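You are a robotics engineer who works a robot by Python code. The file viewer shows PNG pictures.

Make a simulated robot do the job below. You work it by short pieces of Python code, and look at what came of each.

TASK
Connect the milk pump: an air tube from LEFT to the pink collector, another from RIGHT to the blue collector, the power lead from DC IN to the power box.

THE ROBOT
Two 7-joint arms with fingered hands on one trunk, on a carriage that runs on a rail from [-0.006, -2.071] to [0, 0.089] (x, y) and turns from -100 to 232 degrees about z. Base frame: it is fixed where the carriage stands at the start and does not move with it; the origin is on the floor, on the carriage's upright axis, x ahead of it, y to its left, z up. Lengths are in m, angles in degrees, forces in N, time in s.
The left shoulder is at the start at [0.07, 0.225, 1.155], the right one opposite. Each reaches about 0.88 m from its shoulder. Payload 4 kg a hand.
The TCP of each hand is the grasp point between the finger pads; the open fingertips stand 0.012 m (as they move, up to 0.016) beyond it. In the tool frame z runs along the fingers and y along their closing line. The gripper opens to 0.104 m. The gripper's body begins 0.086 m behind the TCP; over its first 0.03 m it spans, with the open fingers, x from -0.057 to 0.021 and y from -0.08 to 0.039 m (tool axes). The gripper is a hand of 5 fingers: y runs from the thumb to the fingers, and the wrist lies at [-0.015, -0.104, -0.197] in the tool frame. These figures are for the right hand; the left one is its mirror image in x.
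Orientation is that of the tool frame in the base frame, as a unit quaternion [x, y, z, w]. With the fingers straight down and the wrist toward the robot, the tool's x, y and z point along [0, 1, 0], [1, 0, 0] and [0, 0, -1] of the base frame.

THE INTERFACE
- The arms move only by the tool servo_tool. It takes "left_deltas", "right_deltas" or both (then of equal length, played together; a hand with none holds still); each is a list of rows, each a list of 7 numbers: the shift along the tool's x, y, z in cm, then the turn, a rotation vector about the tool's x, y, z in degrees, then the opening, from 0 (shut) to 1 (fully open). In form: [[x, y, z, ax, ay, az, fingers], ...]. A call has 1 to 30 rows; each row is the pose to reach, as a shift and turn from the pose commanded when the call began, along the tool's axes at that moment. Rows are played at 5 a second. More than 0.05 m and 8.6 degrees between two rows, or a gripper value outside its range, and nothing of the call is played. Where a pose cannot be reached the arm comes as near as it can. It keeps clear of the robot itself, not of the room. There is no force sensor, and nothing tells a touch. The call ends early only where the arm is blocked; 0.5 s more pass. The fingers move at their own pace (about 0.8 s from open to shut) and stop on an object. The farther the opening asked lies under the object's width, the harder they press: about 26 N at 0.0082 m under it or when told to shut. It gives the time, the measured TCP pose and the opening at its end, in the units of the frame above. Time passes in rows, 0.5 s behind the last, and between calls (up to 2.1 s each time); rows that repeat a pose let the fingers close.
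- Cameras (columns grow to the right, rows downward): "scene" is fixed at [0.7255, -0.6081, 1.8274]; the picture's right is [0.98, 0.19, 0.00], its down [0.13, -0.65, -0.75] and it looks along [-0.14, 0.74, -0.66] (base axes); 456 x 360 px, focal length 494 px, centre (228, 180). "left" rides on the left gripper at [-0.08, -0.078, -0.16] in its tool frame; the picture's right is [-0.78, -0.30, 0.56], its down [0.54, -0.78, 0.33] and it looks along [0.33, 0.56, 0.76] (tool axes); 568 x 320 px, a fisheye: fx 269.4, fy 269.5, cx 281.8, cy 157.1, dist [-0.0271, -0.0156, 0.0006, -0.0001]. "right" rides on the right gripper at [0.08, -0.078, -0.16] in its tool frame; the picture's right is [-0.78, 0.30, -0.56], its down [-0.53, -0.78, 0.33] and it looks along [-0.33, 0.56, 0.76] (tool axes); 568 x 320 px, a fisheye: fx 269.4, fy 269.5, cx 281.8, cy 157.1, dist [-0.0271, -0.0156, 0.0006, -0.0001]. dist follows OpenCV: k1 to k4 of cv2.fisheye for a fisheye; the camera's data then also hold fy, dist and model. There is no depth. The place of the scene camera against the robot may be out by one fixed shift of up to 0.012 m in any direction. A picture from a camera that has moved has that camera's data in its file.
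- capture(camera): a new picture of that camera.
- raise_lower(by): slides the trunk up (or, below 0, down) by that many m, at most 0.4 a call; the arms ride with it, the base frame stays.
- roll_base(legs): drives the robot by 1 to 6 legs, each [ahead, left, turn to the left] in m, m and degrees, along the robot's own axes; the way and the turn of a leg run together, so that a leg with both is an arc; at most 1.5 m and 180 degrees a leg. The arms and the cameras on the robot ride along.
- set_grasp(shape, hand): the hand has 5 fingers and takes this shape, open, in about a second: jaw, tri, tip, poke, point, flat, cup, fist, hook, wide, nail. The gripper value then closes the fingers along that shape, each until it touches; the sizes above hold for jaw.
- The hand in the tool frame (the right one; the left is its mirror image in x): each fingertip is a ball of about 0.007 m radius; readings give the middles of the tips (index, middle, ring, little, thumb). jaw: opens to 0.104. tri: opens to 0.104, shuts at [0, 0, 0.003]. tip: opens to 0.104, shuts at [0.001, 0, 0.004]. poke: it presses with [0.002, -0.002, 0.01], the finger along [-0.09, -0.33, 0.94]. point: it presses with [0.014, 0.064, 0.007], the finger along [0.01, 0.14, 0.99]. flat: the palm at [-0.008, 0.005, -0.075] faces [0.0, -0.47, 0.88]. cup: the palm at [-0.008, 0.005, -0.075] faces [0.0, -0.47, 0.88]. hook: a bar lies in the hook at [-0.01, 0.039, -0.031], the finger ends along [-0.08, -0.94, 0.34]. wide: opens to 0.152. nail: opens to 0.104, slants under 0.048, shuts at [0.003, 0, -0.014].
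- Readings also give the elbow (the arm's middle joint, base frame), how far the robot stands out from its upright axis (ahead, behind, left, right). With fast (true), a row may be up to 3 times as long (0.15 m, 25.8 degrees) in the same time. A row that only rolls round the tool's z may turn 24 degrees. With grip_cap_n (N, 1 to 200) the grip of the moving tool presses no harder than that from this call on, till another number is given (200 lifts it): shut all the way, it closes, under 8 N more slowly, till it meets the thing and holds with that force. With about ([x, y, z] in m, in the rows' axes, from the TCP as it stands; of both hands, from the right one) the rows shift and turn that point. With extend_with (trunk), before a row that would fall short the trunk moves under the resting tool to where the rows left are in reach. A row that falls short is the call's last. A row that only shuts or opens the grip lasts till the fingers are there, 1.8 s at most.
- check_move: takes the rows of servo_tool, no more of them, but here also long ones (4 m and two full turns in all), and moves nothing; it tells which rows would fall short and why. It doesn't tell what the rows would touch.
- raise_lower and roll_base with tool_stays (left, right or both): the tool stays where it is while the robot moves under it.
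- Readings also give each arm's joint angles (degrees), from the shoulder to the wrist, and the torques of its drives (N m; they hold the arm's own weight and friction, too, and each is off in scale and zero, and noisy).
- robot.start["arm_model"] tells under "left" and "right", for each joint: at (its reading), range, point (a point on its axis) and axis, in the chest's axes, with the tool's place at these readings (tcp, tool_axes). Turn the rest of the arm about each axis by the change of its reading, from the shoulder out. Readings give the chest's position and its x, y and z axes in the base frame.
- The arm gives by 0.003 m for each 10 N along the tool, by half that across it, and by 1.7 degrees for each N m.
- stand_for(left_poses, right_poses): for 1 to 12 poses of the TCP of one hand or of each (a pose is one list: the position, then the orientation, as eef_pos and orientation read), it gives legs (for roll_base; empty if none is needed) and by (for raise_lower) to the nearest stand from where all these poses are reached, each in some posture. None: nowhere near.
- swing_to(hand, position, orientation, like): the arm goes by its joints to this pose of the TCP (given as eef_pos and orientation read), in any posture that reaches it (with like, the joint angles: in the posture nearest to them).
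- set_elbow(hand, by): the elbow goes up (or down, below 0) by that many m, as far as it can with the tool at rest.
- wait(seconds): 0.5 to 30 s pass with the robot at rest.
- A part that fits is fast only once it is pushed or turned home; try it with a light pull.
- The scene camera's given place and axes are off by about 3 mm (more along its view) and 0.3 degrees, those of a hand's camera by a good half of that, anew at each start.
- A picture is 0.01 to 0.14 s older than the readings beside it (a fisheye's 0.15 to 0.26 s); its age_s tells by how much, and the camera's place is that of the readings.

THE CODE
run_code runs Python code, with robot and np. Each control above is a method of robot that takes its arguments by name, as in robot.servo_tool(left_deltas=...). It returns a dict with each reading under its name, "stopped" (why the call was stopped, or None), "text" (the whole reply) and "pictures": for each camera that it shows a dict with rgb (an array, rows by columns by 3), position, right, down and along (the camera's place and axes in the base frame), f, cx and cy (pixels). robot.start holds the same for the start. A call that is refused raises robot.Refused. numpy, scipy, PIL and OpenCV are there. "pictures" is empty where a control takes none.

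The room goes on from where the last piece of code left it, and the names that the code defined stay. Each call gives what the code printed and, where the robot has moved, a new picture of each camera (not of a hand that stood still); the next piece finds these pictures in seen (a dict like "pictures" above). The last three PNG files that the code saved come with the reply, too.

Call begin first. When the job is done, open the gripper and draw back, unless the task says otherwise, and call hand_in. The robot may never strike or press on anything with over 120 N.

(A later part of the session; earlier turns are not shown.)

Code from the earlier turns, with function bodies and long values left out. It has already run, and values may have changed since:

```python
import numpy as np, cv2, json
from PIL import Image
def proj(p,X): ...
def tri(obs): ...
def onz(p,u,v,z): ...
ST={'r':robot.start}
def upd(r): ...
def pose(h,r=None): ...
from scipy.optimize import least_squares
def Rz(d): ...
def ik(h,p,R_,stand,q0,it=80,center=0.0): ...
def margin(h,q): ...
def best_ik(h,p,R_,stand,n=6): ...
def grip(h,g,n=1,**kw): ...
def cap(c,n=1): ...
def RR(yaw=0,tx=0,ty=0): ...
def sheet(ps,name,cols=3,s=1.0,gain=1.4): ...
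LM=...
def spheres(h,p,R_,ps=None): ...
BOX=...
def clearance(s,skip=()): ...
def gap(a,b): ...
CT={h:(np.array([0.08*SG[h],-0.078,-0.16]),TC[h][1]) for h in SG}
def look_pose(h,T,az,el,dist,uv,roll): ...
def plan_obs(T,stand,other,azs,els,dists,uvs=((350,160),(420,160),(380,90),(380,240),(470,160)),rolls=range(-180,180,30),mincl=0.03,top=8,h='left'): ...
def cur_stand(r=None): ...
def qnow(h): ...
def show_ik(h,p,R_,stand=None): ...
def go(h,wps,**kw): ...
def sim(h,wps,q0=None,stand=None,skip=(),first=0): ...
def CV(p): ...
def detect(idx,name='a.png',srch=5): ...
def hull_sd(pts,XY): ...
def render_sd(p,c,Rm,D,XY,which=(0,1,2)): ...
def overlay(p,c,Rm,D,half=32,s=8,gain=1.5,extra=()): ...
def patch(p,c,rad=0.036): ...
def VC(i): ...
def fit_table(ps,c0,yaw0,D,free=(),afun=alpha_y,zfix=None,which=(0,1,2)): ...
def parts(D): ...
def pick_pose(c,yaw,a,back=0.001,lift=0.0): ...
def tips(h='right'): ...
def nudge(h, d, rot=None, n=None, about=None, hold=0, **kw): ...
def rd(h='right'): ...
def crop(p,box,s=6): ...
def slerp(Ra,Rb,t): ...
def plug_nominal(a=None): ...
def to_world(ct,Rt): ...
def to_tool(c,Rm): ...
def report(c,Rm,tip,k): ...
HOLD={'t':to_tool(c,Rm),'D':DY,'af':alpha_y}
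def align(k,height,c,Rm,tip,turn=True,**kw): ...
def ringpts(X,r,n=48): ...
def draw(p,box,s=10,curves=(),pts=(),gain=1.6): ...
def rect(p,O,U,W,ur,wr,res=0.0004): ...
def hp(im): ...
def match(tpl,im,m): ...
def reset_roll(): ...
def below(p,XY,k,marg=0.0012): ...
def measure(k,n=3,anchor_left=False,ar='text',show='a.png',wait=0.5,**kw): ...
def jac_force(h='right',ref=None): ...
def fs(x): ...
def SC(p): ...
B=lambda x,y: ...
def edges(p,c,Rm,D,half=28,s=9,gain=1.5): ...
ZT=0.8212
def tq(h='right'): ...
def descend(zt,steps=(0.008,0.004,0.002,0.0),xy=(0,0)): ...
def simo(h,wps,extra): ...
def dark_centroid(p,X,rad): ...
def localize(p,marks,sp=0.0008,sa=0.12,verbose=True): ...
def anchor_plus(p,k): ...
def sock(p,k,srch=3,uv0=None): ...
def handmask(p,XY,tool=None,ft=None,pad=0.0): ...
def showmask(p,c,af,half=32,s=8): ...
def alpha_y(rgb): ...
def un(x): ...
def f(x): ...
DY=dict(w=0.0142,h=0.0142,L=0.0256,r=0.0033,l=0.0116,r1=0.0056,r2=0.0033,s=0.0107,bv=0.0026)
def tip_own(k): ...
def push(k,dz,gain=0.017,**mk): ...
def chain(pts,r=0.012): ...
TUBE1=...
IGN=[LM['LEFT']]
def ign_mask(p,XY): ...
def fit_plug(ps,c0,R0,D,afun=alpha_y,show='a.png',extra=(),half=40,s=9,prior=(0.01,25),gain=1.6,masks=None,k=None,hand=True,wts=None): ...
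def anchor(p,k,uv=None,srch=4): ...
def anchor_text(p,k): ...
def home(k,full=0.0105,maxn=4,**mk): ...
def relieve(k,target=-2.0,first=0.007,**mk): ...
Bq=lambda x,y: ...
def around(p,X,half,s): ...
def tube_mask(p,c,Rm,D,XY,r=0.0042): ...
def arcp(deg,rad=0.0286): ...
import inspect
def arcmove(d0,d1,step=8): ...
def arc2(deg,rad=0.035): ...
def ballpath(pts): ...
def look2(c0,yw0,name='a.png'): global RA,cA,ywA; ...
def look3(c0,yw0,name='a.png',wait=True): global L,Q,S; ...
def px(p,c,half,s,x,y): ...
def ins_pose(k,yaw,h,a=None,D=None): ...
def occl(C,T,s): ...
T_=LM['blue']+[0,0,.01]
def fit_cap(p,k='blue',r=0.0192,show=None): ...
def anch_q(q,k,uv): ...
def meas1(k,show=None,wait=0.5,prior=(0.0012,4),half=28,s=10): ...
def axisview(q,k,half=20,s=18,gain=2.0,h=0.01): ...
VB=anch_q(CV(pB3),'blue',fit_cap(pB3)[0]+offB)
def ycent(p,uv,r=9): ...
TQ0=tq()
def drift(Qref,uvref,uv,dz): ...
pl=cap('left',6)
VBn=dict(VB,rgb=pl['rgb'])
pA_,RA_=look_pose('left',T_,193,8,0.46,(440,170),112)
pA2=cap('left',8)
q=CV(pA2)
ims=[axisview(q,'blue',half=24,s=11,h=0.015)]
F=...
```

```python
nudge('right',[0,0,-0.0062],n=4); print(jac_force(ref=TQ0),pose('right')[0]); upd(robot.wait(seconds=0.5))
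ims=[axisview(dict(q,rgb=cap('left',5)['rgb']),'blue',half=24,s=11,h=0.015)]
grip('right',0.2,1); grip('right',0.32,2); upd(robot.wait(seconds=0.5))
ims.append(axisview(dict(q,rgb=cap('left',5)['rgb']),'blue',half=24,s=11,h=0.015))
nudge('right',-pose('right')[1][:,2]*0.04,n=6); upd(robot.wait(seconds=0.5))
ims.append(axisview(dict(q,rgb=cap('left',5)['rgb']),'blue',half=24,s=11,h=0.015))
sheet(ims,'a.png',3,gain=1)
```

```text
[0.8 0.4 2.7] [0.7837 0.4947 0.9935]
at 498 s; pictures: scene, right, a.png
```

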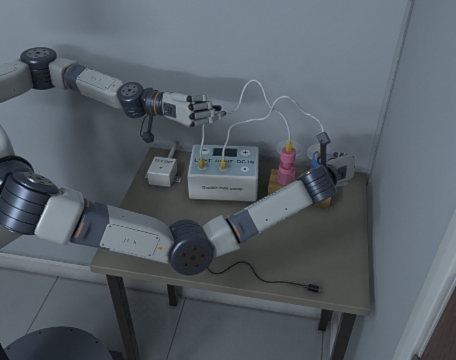

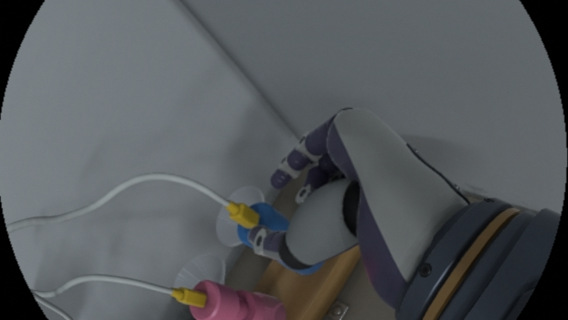

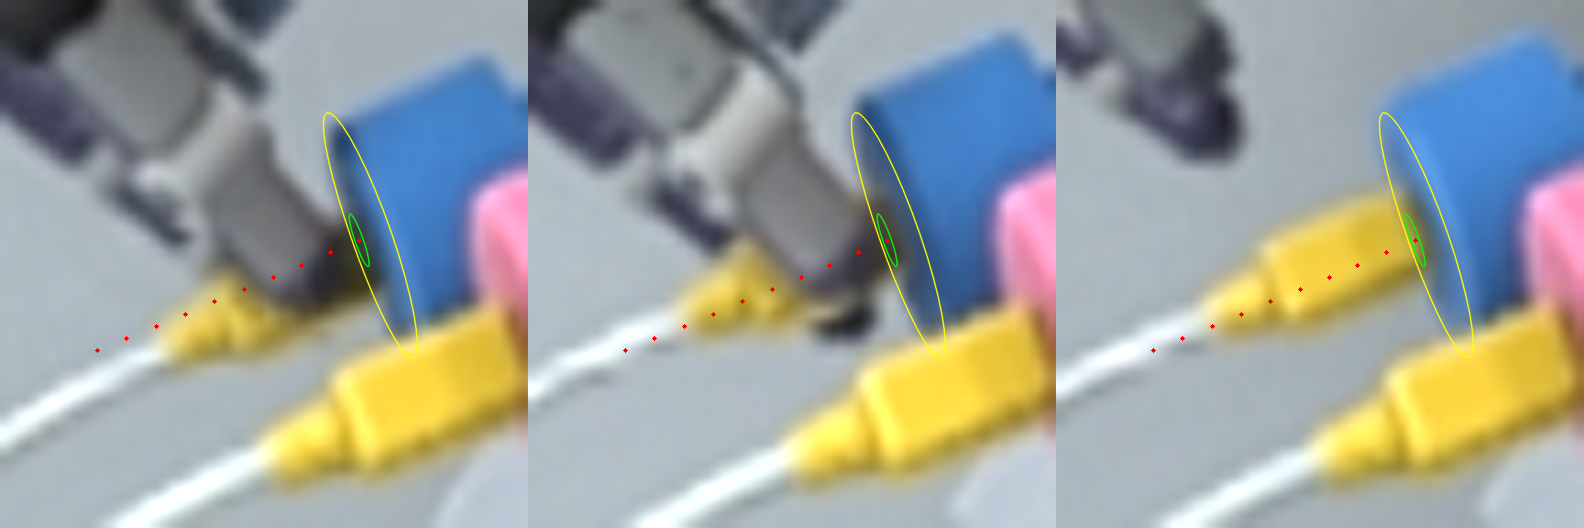

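```python
IGN_old=IGN; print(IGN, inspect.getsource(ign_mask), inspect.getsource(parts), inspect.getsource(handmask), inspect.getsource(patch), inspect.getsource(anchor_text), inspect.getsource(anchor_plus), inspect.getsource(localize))
p0,R0=pose('right')
wps=[(p0+[0,-0.08,0.03],R0),(np.array([0.76,0.22,1.0]),RR(40,-8))]
sim('right',wps); go('right',wps)
upd(robot.wait(seconds=0.5)); S=SC(cap('scene',4)); L=CV(cap('left',3)); Q=CV(cap('right',3))
Image.fromarray(cv2.resize(np.clip(S['rgb']*1.4,0,255).astype(np.uint8),None,fx=3,fy=3,interpolation=cv2.INTER_CUBIC)).save('s.png')
sheet([L,Q],'h.png',1,2.0,1.4)
```

```text
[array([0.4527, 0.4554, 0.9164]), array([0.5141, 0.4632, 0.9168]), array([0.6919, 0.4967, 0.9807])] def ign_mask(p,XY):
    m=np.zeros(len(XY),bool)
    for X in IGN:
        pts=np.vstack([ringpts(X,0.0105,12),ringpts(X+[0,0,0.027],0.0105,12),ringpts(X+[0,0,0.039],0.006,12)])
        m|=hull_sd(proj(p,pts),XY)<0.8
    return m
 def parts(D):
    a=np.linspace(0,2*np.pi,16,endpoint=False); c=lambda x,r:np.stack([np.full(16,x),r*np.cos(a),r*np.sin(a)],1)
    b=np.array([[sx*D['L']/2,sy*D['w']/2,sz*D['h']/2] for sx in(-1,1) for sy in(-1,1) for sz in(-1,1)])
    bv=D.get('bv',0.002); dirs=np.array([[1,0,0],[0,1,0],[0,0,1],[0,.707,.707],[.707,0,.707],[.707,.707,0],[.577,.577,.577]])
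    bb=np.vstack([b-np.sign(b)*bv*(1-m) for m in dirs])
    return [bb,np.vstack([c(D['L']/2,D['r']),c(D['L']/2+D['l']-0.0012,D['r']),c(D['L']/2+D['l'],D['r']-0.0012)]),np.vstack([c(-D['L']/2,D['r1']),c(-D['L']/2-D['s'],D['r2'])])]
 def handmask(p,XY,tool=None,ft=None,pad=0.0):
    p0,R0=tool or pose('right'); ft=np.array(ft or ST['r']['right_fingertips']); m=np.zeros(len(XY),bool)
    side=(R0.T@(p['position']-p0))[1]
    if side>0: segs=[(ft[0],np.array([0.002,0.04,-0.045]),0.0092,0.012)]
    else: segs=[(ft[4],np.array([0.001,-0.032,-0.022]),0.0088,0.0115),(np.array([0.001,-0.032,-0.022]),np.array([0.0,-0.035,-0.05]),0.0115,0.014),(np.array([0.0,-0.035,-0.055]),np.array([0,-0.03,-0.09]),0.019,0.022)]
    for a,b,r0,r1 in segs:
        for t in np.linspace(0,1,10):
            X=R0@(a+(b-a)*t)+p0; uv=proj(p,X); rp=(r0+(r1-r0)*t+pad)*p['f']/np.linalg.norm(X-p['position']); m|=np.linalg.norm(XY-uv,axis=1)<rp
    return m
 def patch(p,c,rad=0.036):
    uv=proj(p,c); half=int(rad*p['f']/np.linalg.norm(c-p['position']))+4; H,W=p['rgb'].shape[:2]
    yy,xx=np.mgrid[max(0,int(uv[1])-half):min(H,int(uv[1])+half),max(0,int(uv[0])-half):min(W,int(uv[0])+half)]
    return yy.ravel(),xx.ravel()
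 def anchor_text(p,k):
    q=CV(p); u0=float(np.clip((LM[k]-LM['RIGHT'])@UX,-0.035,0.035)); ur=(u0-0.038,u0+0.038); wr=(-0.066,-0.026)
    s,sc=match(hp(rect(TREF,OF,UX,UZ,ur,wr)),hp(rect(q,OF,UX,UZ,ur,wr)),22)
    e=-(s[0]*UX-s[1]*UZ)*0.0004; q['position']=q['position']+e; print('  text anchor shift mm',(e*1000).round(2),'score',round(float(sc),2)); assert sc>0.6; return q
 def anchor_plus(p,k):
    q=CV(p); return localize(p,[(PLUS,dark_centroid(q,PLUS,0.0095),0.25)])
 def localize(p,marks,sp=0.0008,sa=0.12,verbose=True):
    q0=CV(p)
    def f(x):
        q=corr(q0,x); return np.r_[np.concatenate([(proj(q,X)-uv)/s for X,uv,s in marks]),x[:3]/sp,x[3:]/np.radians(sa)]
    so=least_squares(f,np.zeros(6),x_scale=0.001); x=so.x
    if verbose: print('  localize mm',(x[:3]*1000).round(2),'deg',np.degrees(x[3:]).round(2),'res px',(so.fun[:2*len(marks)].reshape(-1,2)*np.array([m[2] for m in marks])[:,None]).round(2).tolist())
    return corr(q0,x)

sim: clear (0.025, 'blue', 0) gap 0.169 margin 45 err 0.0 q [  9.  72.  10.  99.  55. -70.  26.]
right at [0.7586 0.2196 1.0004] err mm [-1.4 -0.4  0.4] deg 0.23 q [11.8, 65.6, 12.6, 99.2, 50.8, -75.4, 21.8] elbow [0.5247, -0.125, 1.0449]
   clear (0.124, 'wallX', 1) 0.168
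at 503 s; pictures: scene, right, s.png, h.png
```

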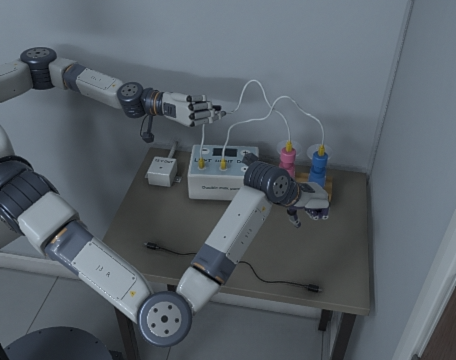

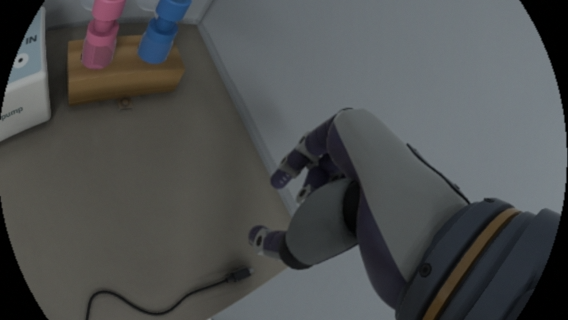

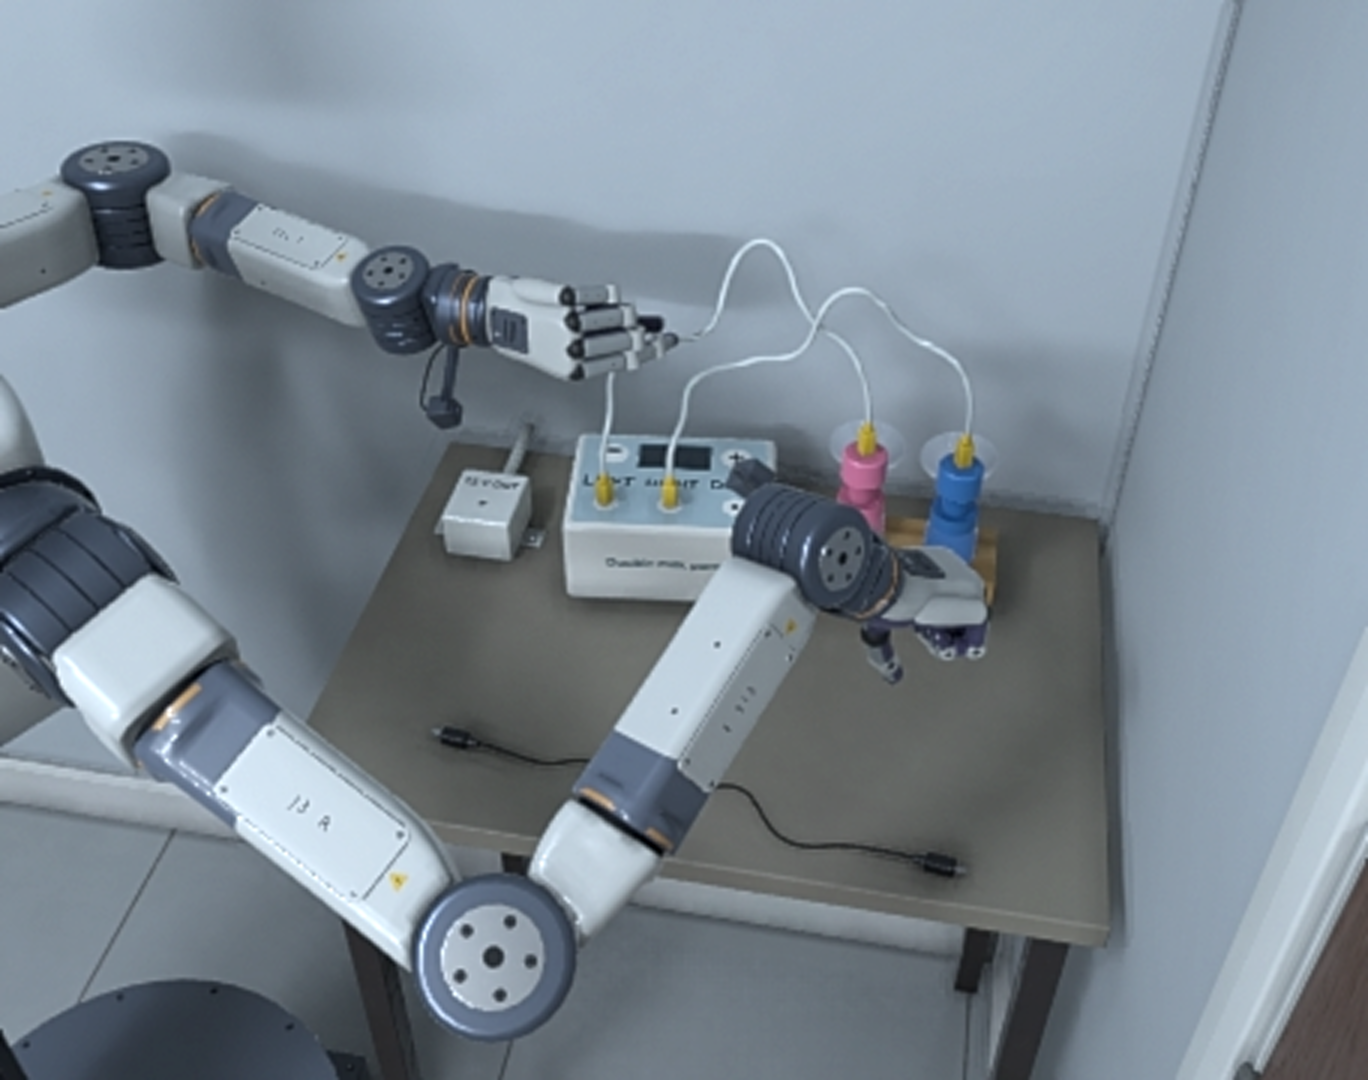

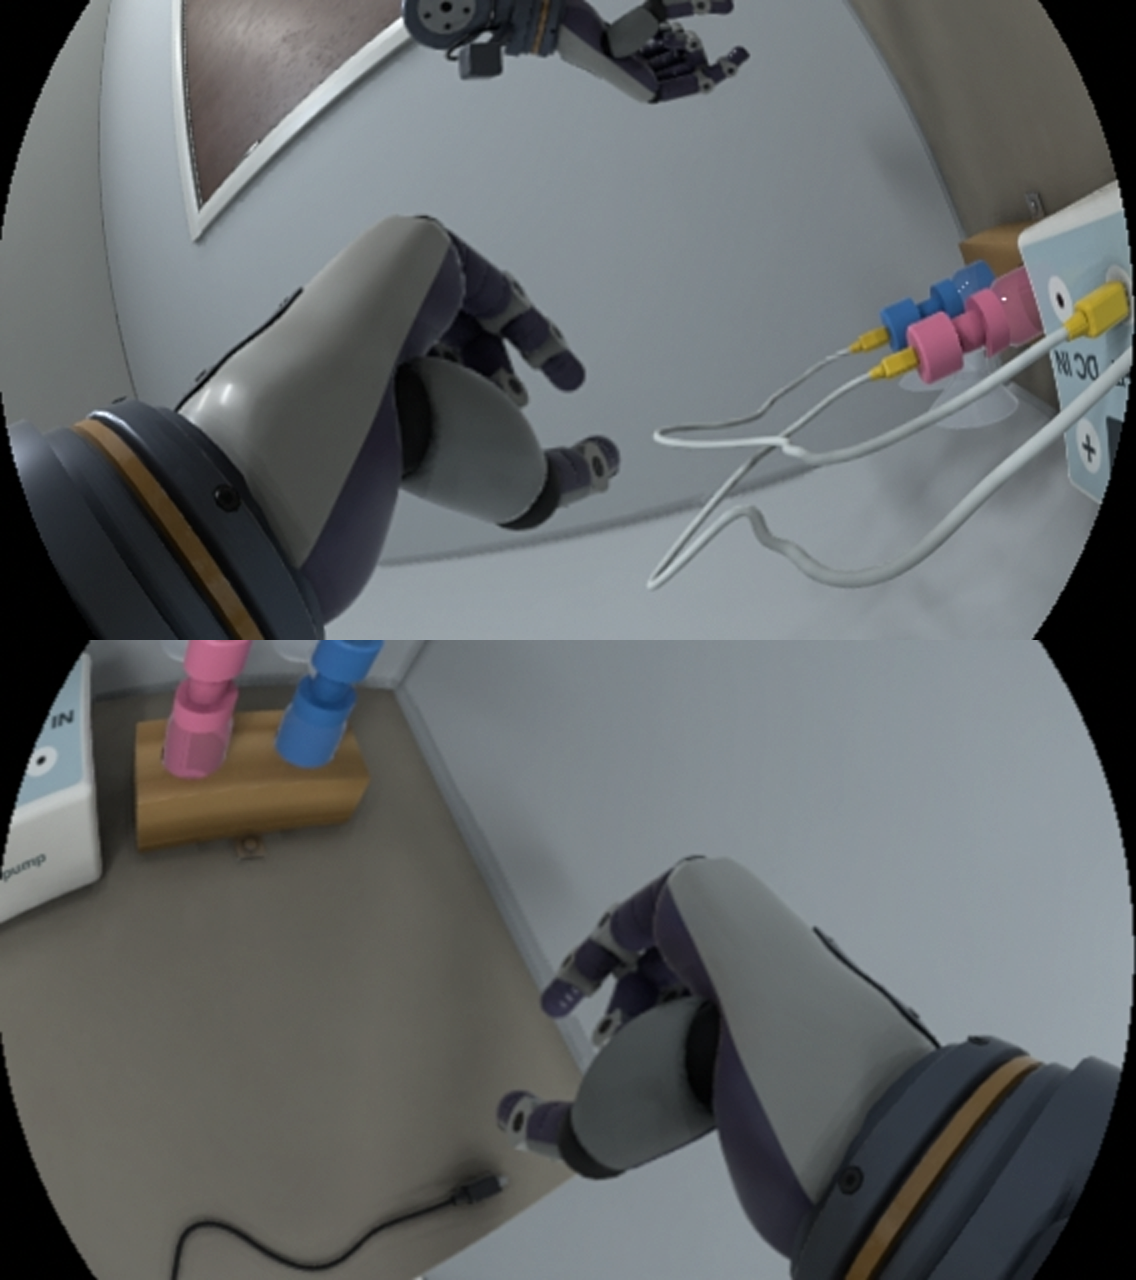

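```python
sp=np.array([(670,478),(680,420),(692,380),(730,368),(790,357),(812,335),(825,305),(855,290),(885,305),(900,330),(940,350),(965,380),(968,435)])
sp=(sp+0.5)/3-0.5
lp=np.array([(1068,330),(1000,375),(930,420),(860,455),(805,462),(785,445),(720,445),(657,437),(700,428),(750,420),(790,385),(850,348)]); lp=(lp+0.5)/2-0.5
lpi=np.vstack([np.linspace(lp[i],lp[i+1],12,endpoint=False) for i in range(len(lp)-1)]+[lp[-1:]])
E=np.array([[sum(tri([(S,*a),(L,*b)])[1]) for b in lpi] for a in sp]); 
D_=E.copy()
for i in range(1,len(sp)): D_[i]+=np.minimum.accumulate(D_[i-1])
j=len(lpi)-1; pts=[]
for i in range(len(sp)-1,-1,-1):
    j=int(D_[i,:j+1].argmin()); pts.append(tri([(S,*sp[i]),(L,*lpi[j])])[0]); print(i,j,E[i,j].round(1),pts[-1].round(3))
pts=np.array(pts[::-1]); TUBE2=np.vstack([np.c_[np.linspace(pts[i],pts[i+1],3,endpoint=False),np.full(3,0.006)] for i in range(len(pts)-1)])
TUBES=np.vstack([TUBE1,TUBE2]); IGN=IGN+[LM['blue']]
pR=onz(Q,240,274,0.8272); print(pR)
VK=[Q]
for p_,R_ in [(np.array([0.84,0.135,0.90]),RR(40,-8)),(np.array([0.845,0.15,0.885]),RR(75,-5))]:
    sim('right',[(p_,R_)]); go('right',[(p_,R_)]); upd(robot.wait(seconds=0.5)); VK.append(CV(cap('right',6))); print(proj(VK[-1],pR))
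sheet([around(x,pR,45,6) for x in VK],'a.png',3,gain=2.6)
```

```text
12 132 0.4 [0.783 0.495 1.015]
11 121 0.8 [0.773 0.502 1.069]
10 113 0.6 [0.748 0.506 1.095]
9 105 0.2 [0.712 0.5   1.115]
8 94 0.2 [0.697 0.491 1.144]
7 84 0.6 [0.671 0.481 1.162]
6 81 0.4 [0.647 0.479 1.145]
5 68 0.2 [0.636 0.493 1.105]
4 47 0.2 [0.616 0.509 1.069]
3 46 0.4 [0.565 0.489 1.064]
2 41 0.0 [0.533 0.478 1.054]
1 22 0.4 [0.522 0.473 1.011]
0 0 1.6 [0.515 0.464 0.95 ]
[0.7991 0.1594 0.8272]
sim: clear (0.041, 'wallX', 1) gap 0.184 margin 42 err 0.0 q [ -2.  62.  23.  80.  58. -58.   1.]
right at [0.841  0.1328 0.9004] err mm [ 1.  -2.2  0.4] deg 0.18 q [-0.6, 59.9, 24.3, 80.4, 55.9, -59.9, -1.1] elbow [0.4951, -0.1468, 1.0076]
   clear (0.041, 'wallX', 1) 0.303
[177.4191 217.889 ]
sim: clear (0.03, 'wallX', 1) gap 0.312 margin 43 err 0.0 q [ 24.  62.   6.  53.  83. -72. -53.]
right at [0.8458 0.1514 0.8871] err mm [0.8 1.4 2.1] deg 0.26 q [23.7, 61.5, 8.6, 54.3, 81.0, -72.3, -52.8] elbow [0.5331, -0.089, 1.0352]
   clear (0.031, 'wallX', 1) 0.329
[191.5079 200.2485]
at 507 s; pictures: scene, right, a.png
```

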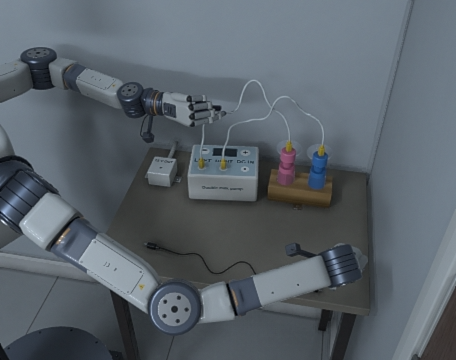

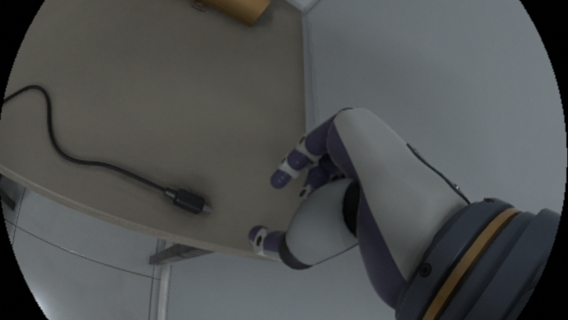

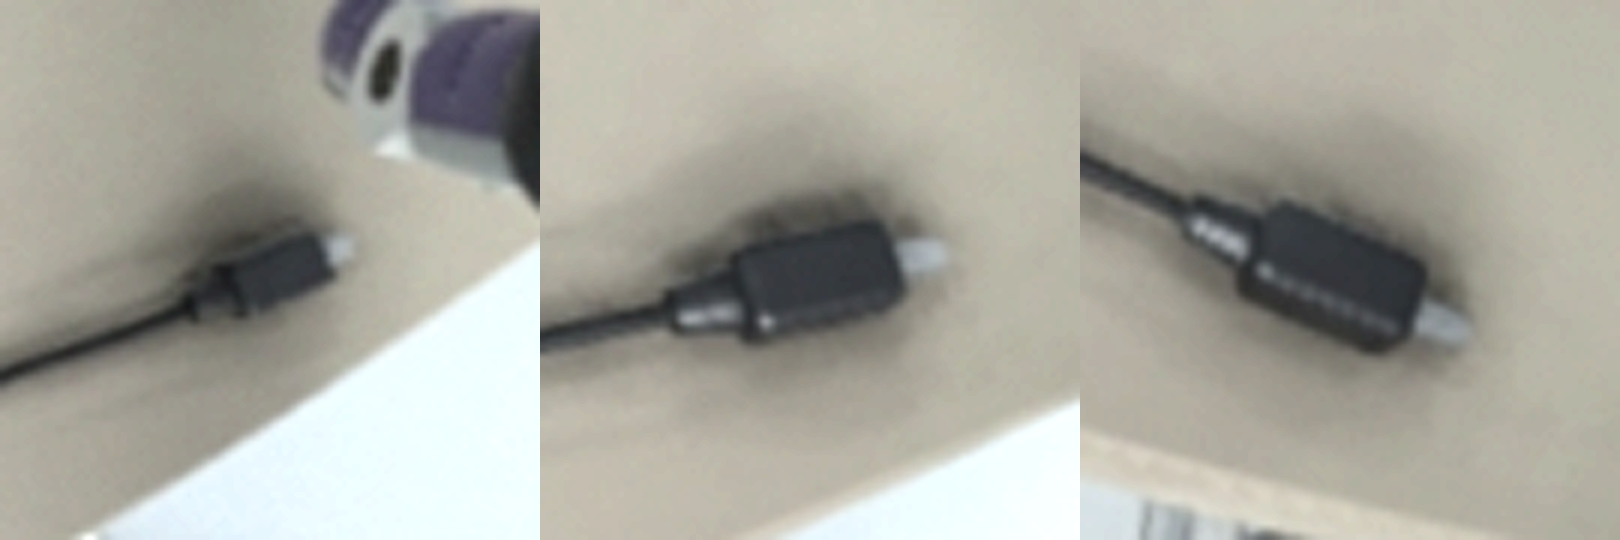

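```python
def alpha_k(rgb):
    a=rgb.astype(np.float32); g=a.mean(2); bg=cv2.medianBlur(g.astype(np.uint8),41).astype(np.float32)+1
    return np.clip((0.52-g/bg)/(0.52-0.32),0,1)
for x in VK:
    u,v=proj(x,pR).round().astype(int); print(x['rgb'][v,u],x['rgb'][v+25,u-10],x['rgb'][v-30,u])
DK=dict(DY,r=0.0028,l=0.0095,r1=0.0048,r2=0.003)
cK,RK,D2,ywK=fit_table(VK[1:],pR,-5,DK,free=('w','L'),afun=alpha_k,zfix=0.8283,which=(0,2)); print(cK,ywK,D2)
for x in VK: print(fit_table([x],pR,-5,DK,afun=alpha_k,zfix=0.8283,which=(0,2))[::3])
sheet([overlay(x,*fit_table([x],pR,-5,DK,afun=alpha_k,zfix=0.8283,which=(0,2))[:2],DK,half=34,s=8,gain=2.6) for x in VK],'a.png',3,gain=1)
```

```text
[20 21 23] [61 59 55] [63 63 58]
[21 22 24] [68 66 61] [71 70 64]
[20 21 23] [63 61 56] [69 68 63]
[0.8086 0.1577 0.8283] -23.743198788698425 {'w': np.float64(-0.003975816721352296), 'h': 0.0142, 'L': np.float64(0.0019557031825337885), 'r': 0.0028, 'l': 0.0095, 'r1': 0.0048, 'r2': 0.003, 's': 0.0107, 'bv': 0.0026}
(array([0.7964, 0.1601, 0.8283]), np.float64(-9.134456307554066))
(array([0.3667, 0.3335, 0.8283]), np.float64(1058.4554186523626))
(array([0.6938, 0.261 , 0.8283]), np.float64(1423.1148921098861))
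at 507 s; pictures: a.png
```

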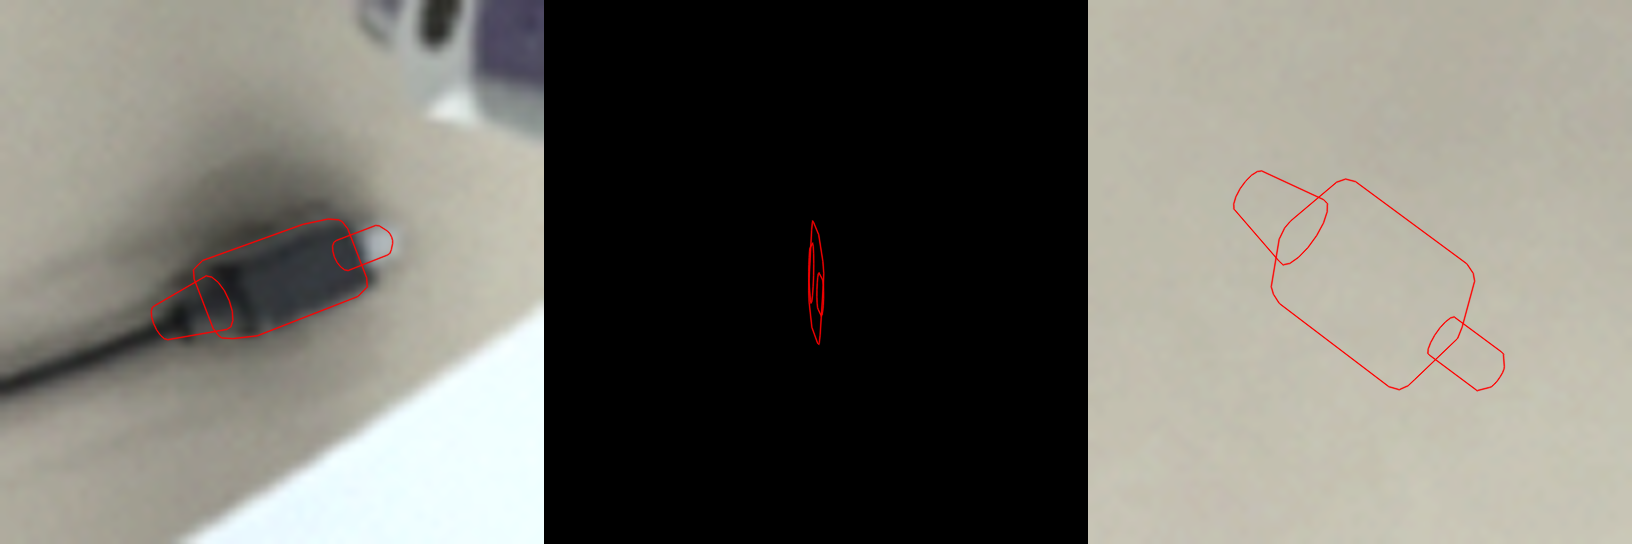

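```python
def alpha_k(rgb):
    a=cv2.GaussianBlur(rgb.astype(np.float32),(0,0),0.5); ch=(a[...,2]-a[...,0])/(a.mean(2)+6)
    g=a.mean(2); bg=cv2.dilate(cv2.medianBlur(g.astype(np.uint8),9),np.ones((1,1))).astype(np.float32)
    return np.clip((ch+0.045)/0.10,0,1)*(g<85)
DK={'w':0.012,'h':0.012,'L':0.022,'r':0.0027,'l':0.009,'r1':0.0042,'r2':0.0028,'s':0.0095,'bv':0.002}
sheet([np.repeat((255*alpha_k(around(x,pR,34,1)))[...,None],3,2).astype(np.uint8) for x in VK],'b.png',3,s=8,gain=1)
ims=[]
for x in VK:
    uv=proj(x,pR); ims.append(overlay(x,pR,Rz(-9),DK,half=34,s=8,gain=2.6))
sheet(ims,'a.png',3,gain=1)
```

```text
at 507 s; pictures: b.png, a.png
```

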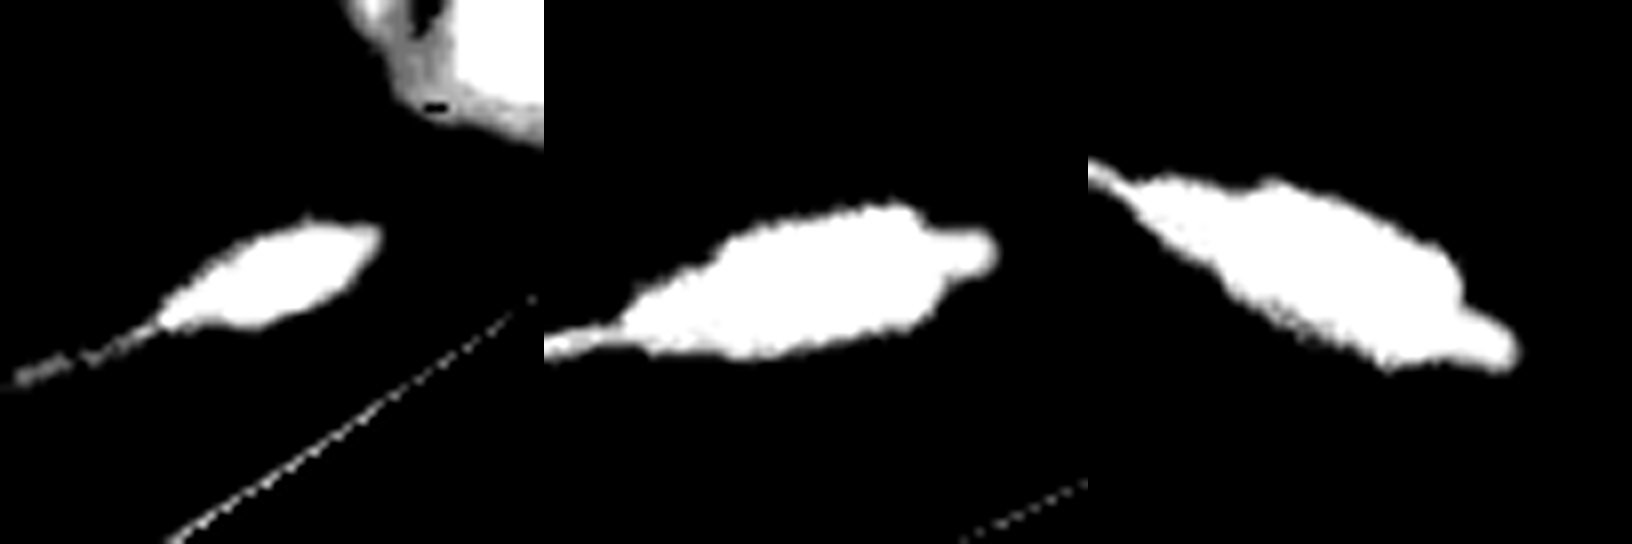

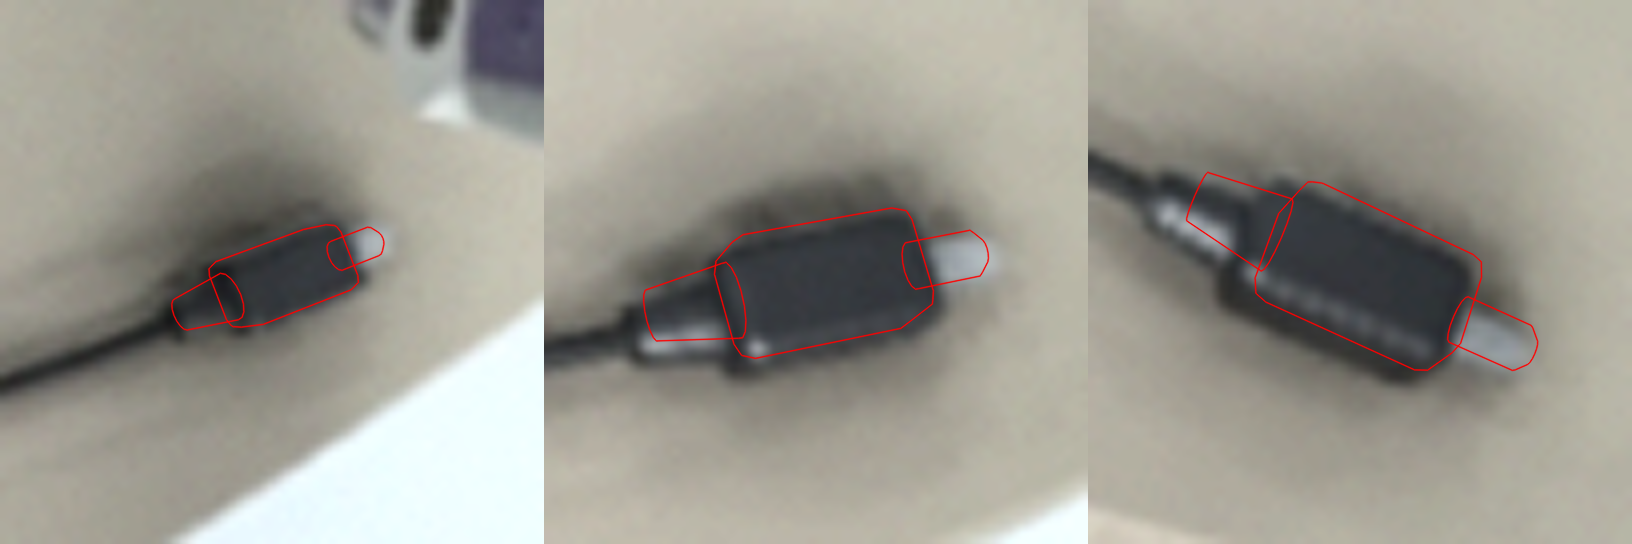

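```python
def fit_table2(p,c0,yaw0,D,afun,free=(),z=None):
    yy,xx=patch(p,c0,0.028); XY=np.stack([xx,yy],1).astype(float); a=afun(p['rgb'])[yy,xx]; z=ZT+D['h']/2 if z is None else z
    def un(x):
        D2=dict(D)
        for j,k in enumerate(free): D2[k]=D[k]+x[3+j]/1000
        return np.array([c0[0]+x[0]/1000,c0[1]+x[1]/1000,z]),Rz(yaw0+x[2]),D2
    x=np.full(3+len(free),0.01)
    for sg in (1.5,0.6):
        c,Rm,D2=un(x); m=handmask(p,XY)|(np.abs(render_sd(p,c,Rm,D2,XY))>6)
        f=lambda x:np.r_[(1/(1+np.exp(np.clip(render_sd(p,*un(x),XY[~m])/sg,-30,30)))-a[~m]),x[:2]/10,x[2]/20,x[3:]/2]
        x=least_squares(f,x,loss='soft_l1',f_scale=0.4,max_nfev=30).x
    return (*un(x),yaw0+x[2])
DK={'w':0.0125,'h':0.0125,'L':0.0238,'r':0.0028,'l':0.009,'r1':0.0046,'r2':0.003,'s':0.010,'bv':0.002}
ims=[]
for x in VK:
    c,Rm,D2,yw=fit_table2(x,pR,-9,DK,alpha_k,free=('w','L','l','s','r')); print(c,round(yw,1),{k:round(v*1000,1) for k,v in D2.items()})
    c,Rm,D2,yw=fit_table2(x,pR,-9,DK,alpha_k); print('   ',c,round(yw,1)); ims.append(overlay(x,c,Rm,DK,half=34,s=8,gain=2.6))
sheet(ims,'a.png',3,gain=1)
```

```text
[0.7995 0.1593 0.8275] -8.7 {'w': np.float64(12.4), 'h': 12.5, 'L': np.float64(23.0), 'r': np.float64(3.0), 'l': np.float64(8.4), 'r1': 4.6, 'r2': 3.0, 's': np.float64(10.2), 'bv': 2.0}
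    [0.7994 0.1593 0.8275] -8.8
[0.7985 0.1585 0.8275] -7.7 {'w': np.float64(12.2), 'h': 12.5, 'L': np.float64(24.3), 'r': np.float64(2.7), 'l': np.float64(8.7), 'r1': 4.6, 'r2': 3.0, 's': np.float64(10.8), 'bv': 2.0}
    [0.7983 0.1586 0.8275] -7.8
[0.7968 0.1586 0.8275] -7.2 {'w': np.float64(11.3), 'h': 12.5, 'L': np.float64(24.1), 'r': np.float64(2.7), 'l': np.float64(8.6), 'r1': 4.6, 'r2': 3.0, 's': np.float64(11.0), 'bv': 2.0}
    [0.7964 0.1585 0.8275] -7.1
at 507 s; pictures: a.png
```

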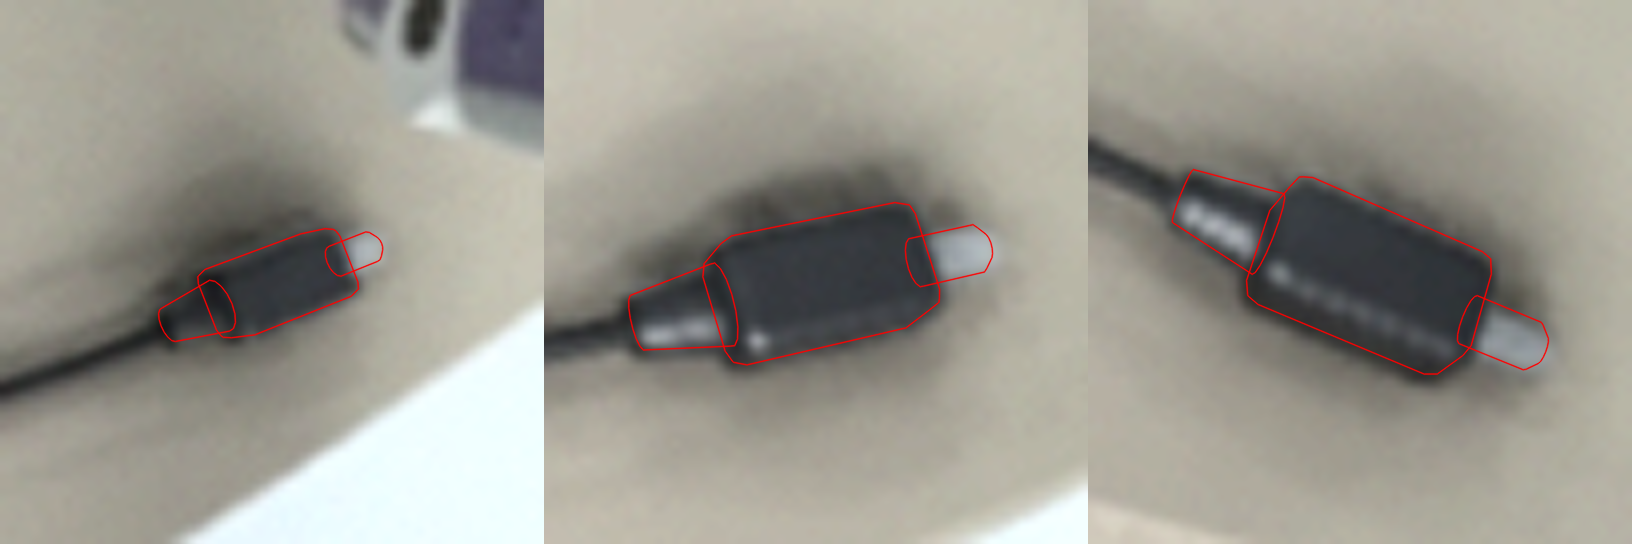

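```python
DK={'w':0.0125,'h':0.0125,'L':0.024,'r':0.0028,'l':0.0096,'r1':0.0046,'r2':0.003,'s':0.010,'bv':0.002}
cK=np.array([0.798,0.1587,0.8275]); ywK=-7.7
A=-49; HOLD['D']=DK; ct,Rt=plug_nominal(A); HOLD['t']=(ct+[0,0.001,0],Rt)
p,R_=pick_pose(cK,ywK,A,back=0.001); o=show_ik('right',p,R_); print(clearance(spheres('right',p,R_)[1:]))
for yaw in (0,10,20,30,40):
    p1,R1=ins_pose('DC',yaw,-0.0096); b=best_ik('right',p1,R1,cur_stand(),5)
    if b is None: print(yaw,'none'); continue
    s=spheres('right',p1,R1,b[2]); print(yaw,b[0].round(0),round(b[1]),b[2][3].round(2),clearance(s[1:]),round(gap(s,TUBES),3),s[4,:3].round(3),s[5,:3].round(3))
print(BOX)
```

```text
[ 55.  90. -88.  94.  17. -21.  28.] 50 elbow [ 0.53 -0.17  1.16] (0.058, 'table', 1)
    [  4.  28.  36.  94.  33. -62. -69.] 50 elbow [ 0.4  -0.07  0.88] (0.058, 'table', 1)
    [ 27.  90. -59.  94.  18. -21.  28.] 50 elbow [ 0.53 -0.17  1.16] (0.058, 'table', 1)
    [ 17.  14.  50.  94.  23. -71. -88.] 37 elbow [0.37 0.03 0.87] (0.044, 'table', 2)
    [-36.  95.  -1.  94.   8. -19.  44.] 30 elbow [ 0.54 -0.15  1.18] (0.058, 'table', 1)
    [  -2.   36.   30.   94. -143.   56.  121.] 21 elbow [ 0.41 -0.11  0.9 ] (0.058, 'table', 1)
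(0.022, 'table', 0)
0 [ 21.  14.  -3. 108.  -3. -72.  82.] 36 [0.37 0.06 0.87] (-0.004, 'pump', 0) 0.031 [0.471 0.31  1.05 ] [0.497 0.396 1.101]
10 [ 27.  43. -25. 107.  17. -62. 102.] 37 [ 0.49 -0.01  0.95] (-0.005, 'pump', 0) 0.033 [0.5   0.294 1.05 ] [0.511 0.384 1.101]
20 [ 21.  31.  -6. 104.  27. -62.  71.] 40 [0.44 0.01 0.91] (-0.006, 'pump', 0) 0.035 [0.532 0.283 1.05 ] [0.527 0.374 1.101]
30 [ 66.  66. -79.  99.  43. -27. 105.] 45 [ 0.56 -0.04  1.11] (-0.007, 'pump', 0) 0.037 [0.565 0.279 1.05 ] [0.545 0.367 1.101]
40 [ 26.  30.   0.  92.  53. -64.  39.] 51 [0.45 0.03 0.92] (-0.007, 'pump', 0) 0.039 [0.599 0.28  1.05 ] [0.563 0.363 1.101]
{'table': ([0.23, 0.13, 0], [0.935, 0.635, 0.821]), 'pump': ([0.41, 0.43, 0.8], [0.61, 0.575, 0.92]), 'pbox': ([0.28, 0.455, 0.8], [0.355, 0.535, 0.87]), 'stand': ([0.645, 0.46, 0.8], [0.83, 0.535, 0.87]), 'pink': ([0.655, 0.472, 0.8], [0.73, 0.575, 0.985]), 'blue': ([0.745, 0.472, 0.8], [0.82, 0.575, 0.985]), 'wallY': ([-2, 0.635, 0], [2, 1, 3]), 'wallX': ([0.935, -2, 0], [2, 1, 3])}
at 507 s; pictures: none, as the robot has not moved
```

```python
p1,R1=ins_pose('DC',14,0.003); b=best_ik('right',p1,R1,cur_stand(),5)
q_,e,ps=ik('right',p1,R1,cur_stand(),np.array([27,43,-15,105,20,-62,85.]),it=50,center=0.1)
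sR=spheres('right',p1,R1,ps); oth=np.vstack([sR,TUBES]); T_=LM['DC']+[0,0,0.008]
PL=np.array([np.r_[LM[k]+[0,0,z],0.009] for k in ('LEFT','RIGHT') for z in (0.006,0.018,0.03)])
def rate(res,n=10):
    out=[]
    for r in res:
        C=r[9]+r[10]@CT['left'][0]; o1=occl(C,T_,sR)[1:].min(); o2=occl(C,T_,np.vstack([TUBES,PL])).min()
        if o1>-0.005 and o2>0.004: out.append(r); 
        if o1>-0.005 and o2>0.004 and len(out)<=n: print(round(r[0]),*r[1:9],r[9].round(3),o1,o2)
    return out
res=plan_obs(T_,cur_stand(),oth,(205,215,225),(12,22),(0.26,0.32,0.38),uvs=((470,170),(430,100),(430,230)),rolls=range(30,181,30),mincl=0.03,top=0); o1=rate(res,14)
print()
res=plan_obs(T_,cur_stand(),oth,(158,166,174),(12,24),(0.26,0.32,0.38),uvs=((470,170),(430,100),(430,230)),rolls=range(60,241,30),mincl=0.03,top=0); o2=rate(res,14)
```

```text
64 205 22 0.38 (470, 170) 90 (0.107, 'wallY', 6) 0.07 [ 52.   9. -58. 115.   4. -46. -13.] [0.411 0.426 1.125] 0.027 0.01
64 205 12 0.38 (430, 230) 60 (0.122, 'pump', 0) 0.066 [ 26.   8. -46. 113.   0. -19.  -2.] [0.385 0.431 1.058] 0.03 0.01
63 205 12 0.38 (430, 230) 90 (0.112, 'wallY', 6) 0.066 [ 47.  14. -64. 114.   5. -28. -12.] [0.409 0.385 1.068] 0.03 0.01
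63 215 12 0.38 (470, 170) 30 (0.106, 'pump', 0) 0.1 [ 19.   6. -60. 116. -64. -56.  65.] [0.328 0.445 1.009] 0.026 0.02
62 205 22 0.38 (470, 170) 60 (0.082, 'wallY', 6) 0.072 [ 54.  18. -66. 117. -16. -52.  36.] [0.376 0.473 1.097] 0.027 0.01
62 205 22 0.38 (430, 100) 60 (0.127, 'wallY', 1) 0.074 [ 42.   7. -52. 117.  -7. -66.   8.] [0.357 0.489 1.059] 0.027 0.01
61 215 12 0.38 (470, 170) 90 (0.152, 'wallY', 6) 0.073 [ 43.   5. -70. 118. -34. -52.   3.] [0.395 0.38  1.093] 0.026 0.02
61 215 22 0.38 (430, 230) 30 (0.124, 'pump', 0) 0.064 [ 37.   7. -63. 115. -39. -58.  64.] [0.384 0.438 1.058] 0.023 0.02
61 205 12 0.38 (430, 100) 30 (0.077, 'pbox', 0) 0.103 [ 26.  15. -54. 118. -29. -54.  50.] [0.322 0.486 0.964] 0.03 0.01
61 205 12 0.38 (470, 170) 60 (0.137, 'pump', 0) 0.086 [ 24.  10. -48. 118. -31. -30.  20.] [0.352 0.462 1.063] 0.03 0.01
61 215 12 0.38 (470, 170) 60 (0.135, 'pump', 0) 0.094 [ 37.  10. -69. 118. -51. -57.  40.] [0.357 0.423 1.063] 0.026 0.02
60 205 22 0.38 (470, 170) 30 (0.087, 'wallY', 6) 0.089 [ 51.  21. -71. 119. -26. -65.  69.] [0.343 0.496 1.045] 0.027 0.01
60 215 22 0.38 (470, 170) 30 (0.128, 'pump', 0) 0.092 [ 40.   7. -67. 119. -39. -77.  58.] [0.342 0.455 1.045] 0.023 0.02
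60 205 22 0.38 (430, 100) 30 (0.1, 'pump', 0) 0.095 [ 38.  12. -55. 119. -11. -70.  41.] [0.331 0.49  1.002] 0.027 0.01

66 174 12 0.38 (430, 230) 150 (0.063, 'wallY', 6) 0.078 [ 58.  23. -62. 102. -82.  51.  36.] [0.368 0.401 1.012] 0.041 0.006
66 174 12 0.38 (430, 100) 210 (0.074, 'pbox', 2) 0.106 [  50.   31.  -71.  113. -109.   30.  -10.] [0.344 0.375 0.981] 0.041 0.006
64 174 24 0.38 (430, 100) 120 (0.063, 'wallY', 4) 0.058 [  61.   15.  -49.   95.   80.  -43. -104.] [0.419 0.496 1.127] 0.037 0.006
64 174 12 0.32 (470, 170) 150 (0.091, 'wallY', 4) 0.057 [ 52.  14. -55.  95. -79.  47.  21.] [0.418 0.395 1.045] 0.041 0.006
61 166 12 0.32 (470, 170) 180 (0.052, 'wallY', 6) 0.06 [ 65.  22. -75.  93. -67.  46. -12.] [0.389 0.391 0.989] 0.043 0.014
60 166 24 0.38 (430, 100) 180 (0.051, 'wallY', 5) 0.082 [ 58.  20. -53. 102. -88.  57.   8.] [0.377 0.418 1.079] 0.04 0.014
60 174 24 0.32 (470, 170) 180 (0.051, 'wallY', 6) 0.058 [ 72.  15. -75.  96. -86.  51.  22.] [0.419 0.364 1.021] 0.037 0.006
60 174 12 0.38 (470, 170) 210 (0.059, 'pbox', 1) 0.117 [  47.   28.  -65.  113. -113.   52.   -5.] [0.331 0.376 0.938] 0.041 0.006
60 174 12 0.32 (430, 100) 210 (0.05, 'pump', 1) 0.067 [  52.   21.  -73.  103. -110.   29.  -11.] [0.403 0.368 0.968] 0.041 0.006
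58 166 24 0.38 (430, 100) 210 (0.047, 'wallY', 6) 0.093 [ 63.  28. -68. 106. -88.  50. -19.] [0.349 0.404 1.025] 0.04 0.014
58 166 24 0.32 (430, 100) 180 (0.064, 'wallY', 6) 0.046 [ 64.  15. -64.  93. -85.  48.   5.] [0.431 0.405 1.055] 0.04 0.014
58 166 24 0.38 (470, 170) 210 (0.046, 'wallY', 6) 0.106 [ 65.  26. -67. 105. -92.  67. -12.] [0.327 0.409 0.986] 0.04 0.014
58 166 12 0.38 (430, 100) 180 (0.045, 'wallY', 5) 0.09 [ 40.  21. -44. 104. -85.  53. -11.] [0.35  0.425 1.039] 0.043 0.014
58 166 12 0.38 (430, 230) 180 (0.045, 'wallY', 5) 0.084 [ 54.  23. -59. 100. -93.  63.   8.] [0.348 0.424 0.962] 0.043 0.014
at 507 s; pictures: none, as the robot has not moved
```

```python
def evalobs(az,el,d,uv,ro,q0=None,T=None,sR_=None):
    T=T_ if T is None else T; s_=sR if sR_ is None else sR_
    p,R_=look_pose('left',T,az,el,d,uv,ro); q,e,ps=ik('left',p,R_,cur_stand(),qnow('left') if q0 is None else q0,it=60,center=0.2); s=spheres('left',p,R_,ps); C=p+R_@CT['left'][0]
    print((az,el,d,uv,ro),'e',round(e,4),'m',round(margin('left',q)),q.round(0),clearance(s),'gapR',round(gap(s,s_),3),'gapT',round(gap(s,TUBES),3),'occ',occl(C,T,s_)[1:].min(),occl(C,T,np.vstack([TUBES,PL])).min()); return p,R_
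for az in (218,226):
    for d in (0.28,0.32):
        for ro in (60,90,120): evalobs(az,14,d,(480,170),ro,np.array([43,5,-70,118,-34,-52,3.]))
for az in (166,171):
    for d in (0.28,0.32):
        for ro in (140,165): evalobs(az,14,d,(480,170),ro,np.array([52,14,-55,95,-79,47,21.]))
```

```text
(218, 14, 0.28, (480, 170), 60) e 0.0 m 24 [ 43.   1. -68.  97. -54. -54.  48.] (0.111, 'pump', 0) gapR 0.067 gapT 0.002 occ 0.024 0.023
(218, 14, 0.28, (480, 170), 90) e 0.0 m 22 [ 54.  -1. -74.  96. -38. -48.  20.] (0.13, 'pump', 5) gapR 0.002 gapT 0.033 occ 0.024 0.023
(218, 14, 0.28, (480, 170), 120) e 0.0 m 18 [ 64.  -5. -81.  92. -18. -45. -10.] (0.123, 'wallY', 6) gapR -0.036 gapT 0.083 occ 0.024 0.023
(218, 14, 0.32, (480, 170), 60) e 0.0 m 25 [ 39.   2. -67. 106. -53. -56.  42.] (0.121, 'pump', 0) gapR 0.085 gapT 0.041 occ 0.024 0.023
(218, 14, 0.32, (480, 170), 90) e 0.0 m 24 [ 52.   1. -73. 105. -36. -52.  14.] (0.134, 'wallY', 6) gapR 0.029 gapT 0.064 occ 0.024 0.023
(218, 14, 0.32, (480, 170), 120) e 0.0 m 19 [ 62.  -4. -80. 101. -17. -51. -14.] (0.121, 'wallY', 6) gapR -0.024 gapT 0.108 occ 0.024 0.023
(226, 14, 0.28, (480, 170), 60) e 0.0 m 18 [ 43.  -5. -71.  94. -58. -65.  47.] (0.111, 'pump', 0) gapR 0.052 gapT 0.012 occ 0.02 0.03
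(226, 14, 0.28, (480, 170), 90) e 0.0 m 16 [ 55.  -7. -77.  92. -41. -59.  20.] (0.141, 'pump', 0) gapR -0.011 gapT 0.045 occ 0.02 0.03
(226, 14, 0.28, (480, 170), 120) e 0.0 m 11 [ 65. -12. -82.  87. -22. -55.  -7.] (0.144, 'table', 5) gapR -0.049 gapT 0.09 occ 0.02 0.03
(226, 14, 0.32, (480, 170), 60) e 0.0 m 19 [ 39.  -4. -71. 102. -59. -67.  40.] (0.122, 'pump', 0) gapR 0.069 gapT 0.052 occ 0.02 0.03
(226, 14, 0.32, (480, 170), 90) e 0.0 m 17 [ 52.  -6. -76. 100. -41. -64.  14.] (0.154, 'table', 5) gapR 0.016 gapT 0.078 occ 0.02 0.03
(226, 14, 0.32, (480, 170), 120) e 0.0 m 12 [ 63. -11. -82.  94. -22. -61. -11.] (0.149, 'wallY', 6) gapR -0.042 gapT 0.119 occ 0.02 0.03
(166, 14, 0.28, (480, 170), 140) e 0.0 m 32 [ 63.   9. -61.  74. -52.  54.   8.] (0.036, 'wallY', 4) gapR 0.05 gapT 0.029 occ 0.043 0.014
(166, 14, 0.28, (480, 170), 165) e 0.0 m 35 [ 62.  12. -66.  82. -65.  54.  -3.] (0.069, 'wallY', 5) gapR 0.058 gapT 0.042 occ 0.043 0.014
(166, 14, 0.32, (480, 170), 140) e 0.0 m 38 [ 60.  15. -58.  82. -53.  55.  12.] (0.027, 'wallY', 4) gapR 0.081 gapT 0.045 occ 0.043 0.014
(166, 14, 0.32, (480, 170), 165) e 0.0 m 41 [ 60.  18. -63.  89. -65.  55.  -1.] (0.059, 'wallY', 5) gapR 0.094 gapT 0.061 occ 0.043 0.014
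(171, 14, 0.28, (480, 170), 140) e 0.0 m 33 [ 60.  10. -61.  80. -59.  46.  15.] (0.063, 'wallY', 4) gapR 0.043 gapT 0.037 occ 0.041 0.009
(171, 14, 0.28, (480, 170), 165) e 0.0 m 35 [ 61.  12. -67.  87. -72.  47.   5.] (0.076, 'wallY', 6) gapR 0.045 gapT 0.051 occ 0.041 0.009
(171, 14, 0.32, (480, 170), 140) e 0.0 m 38 [ 58.  15. -58.  88. -61.  47.  19.] (0.057, 'wallY', 4) gapR 0.072 gapT 0.052 occ 0.041 0.009
(171, 14, 0.32, (480, 170), 165) e 0.0 m 41 [ 59.  18. -64.  95. -73.  49.   8.] (0.069, 'wallY', 6) gapR 0.078 gapT 0.067 occ 0.041 0.009
at 507 s; pictures: none, as the robot has not moved
```

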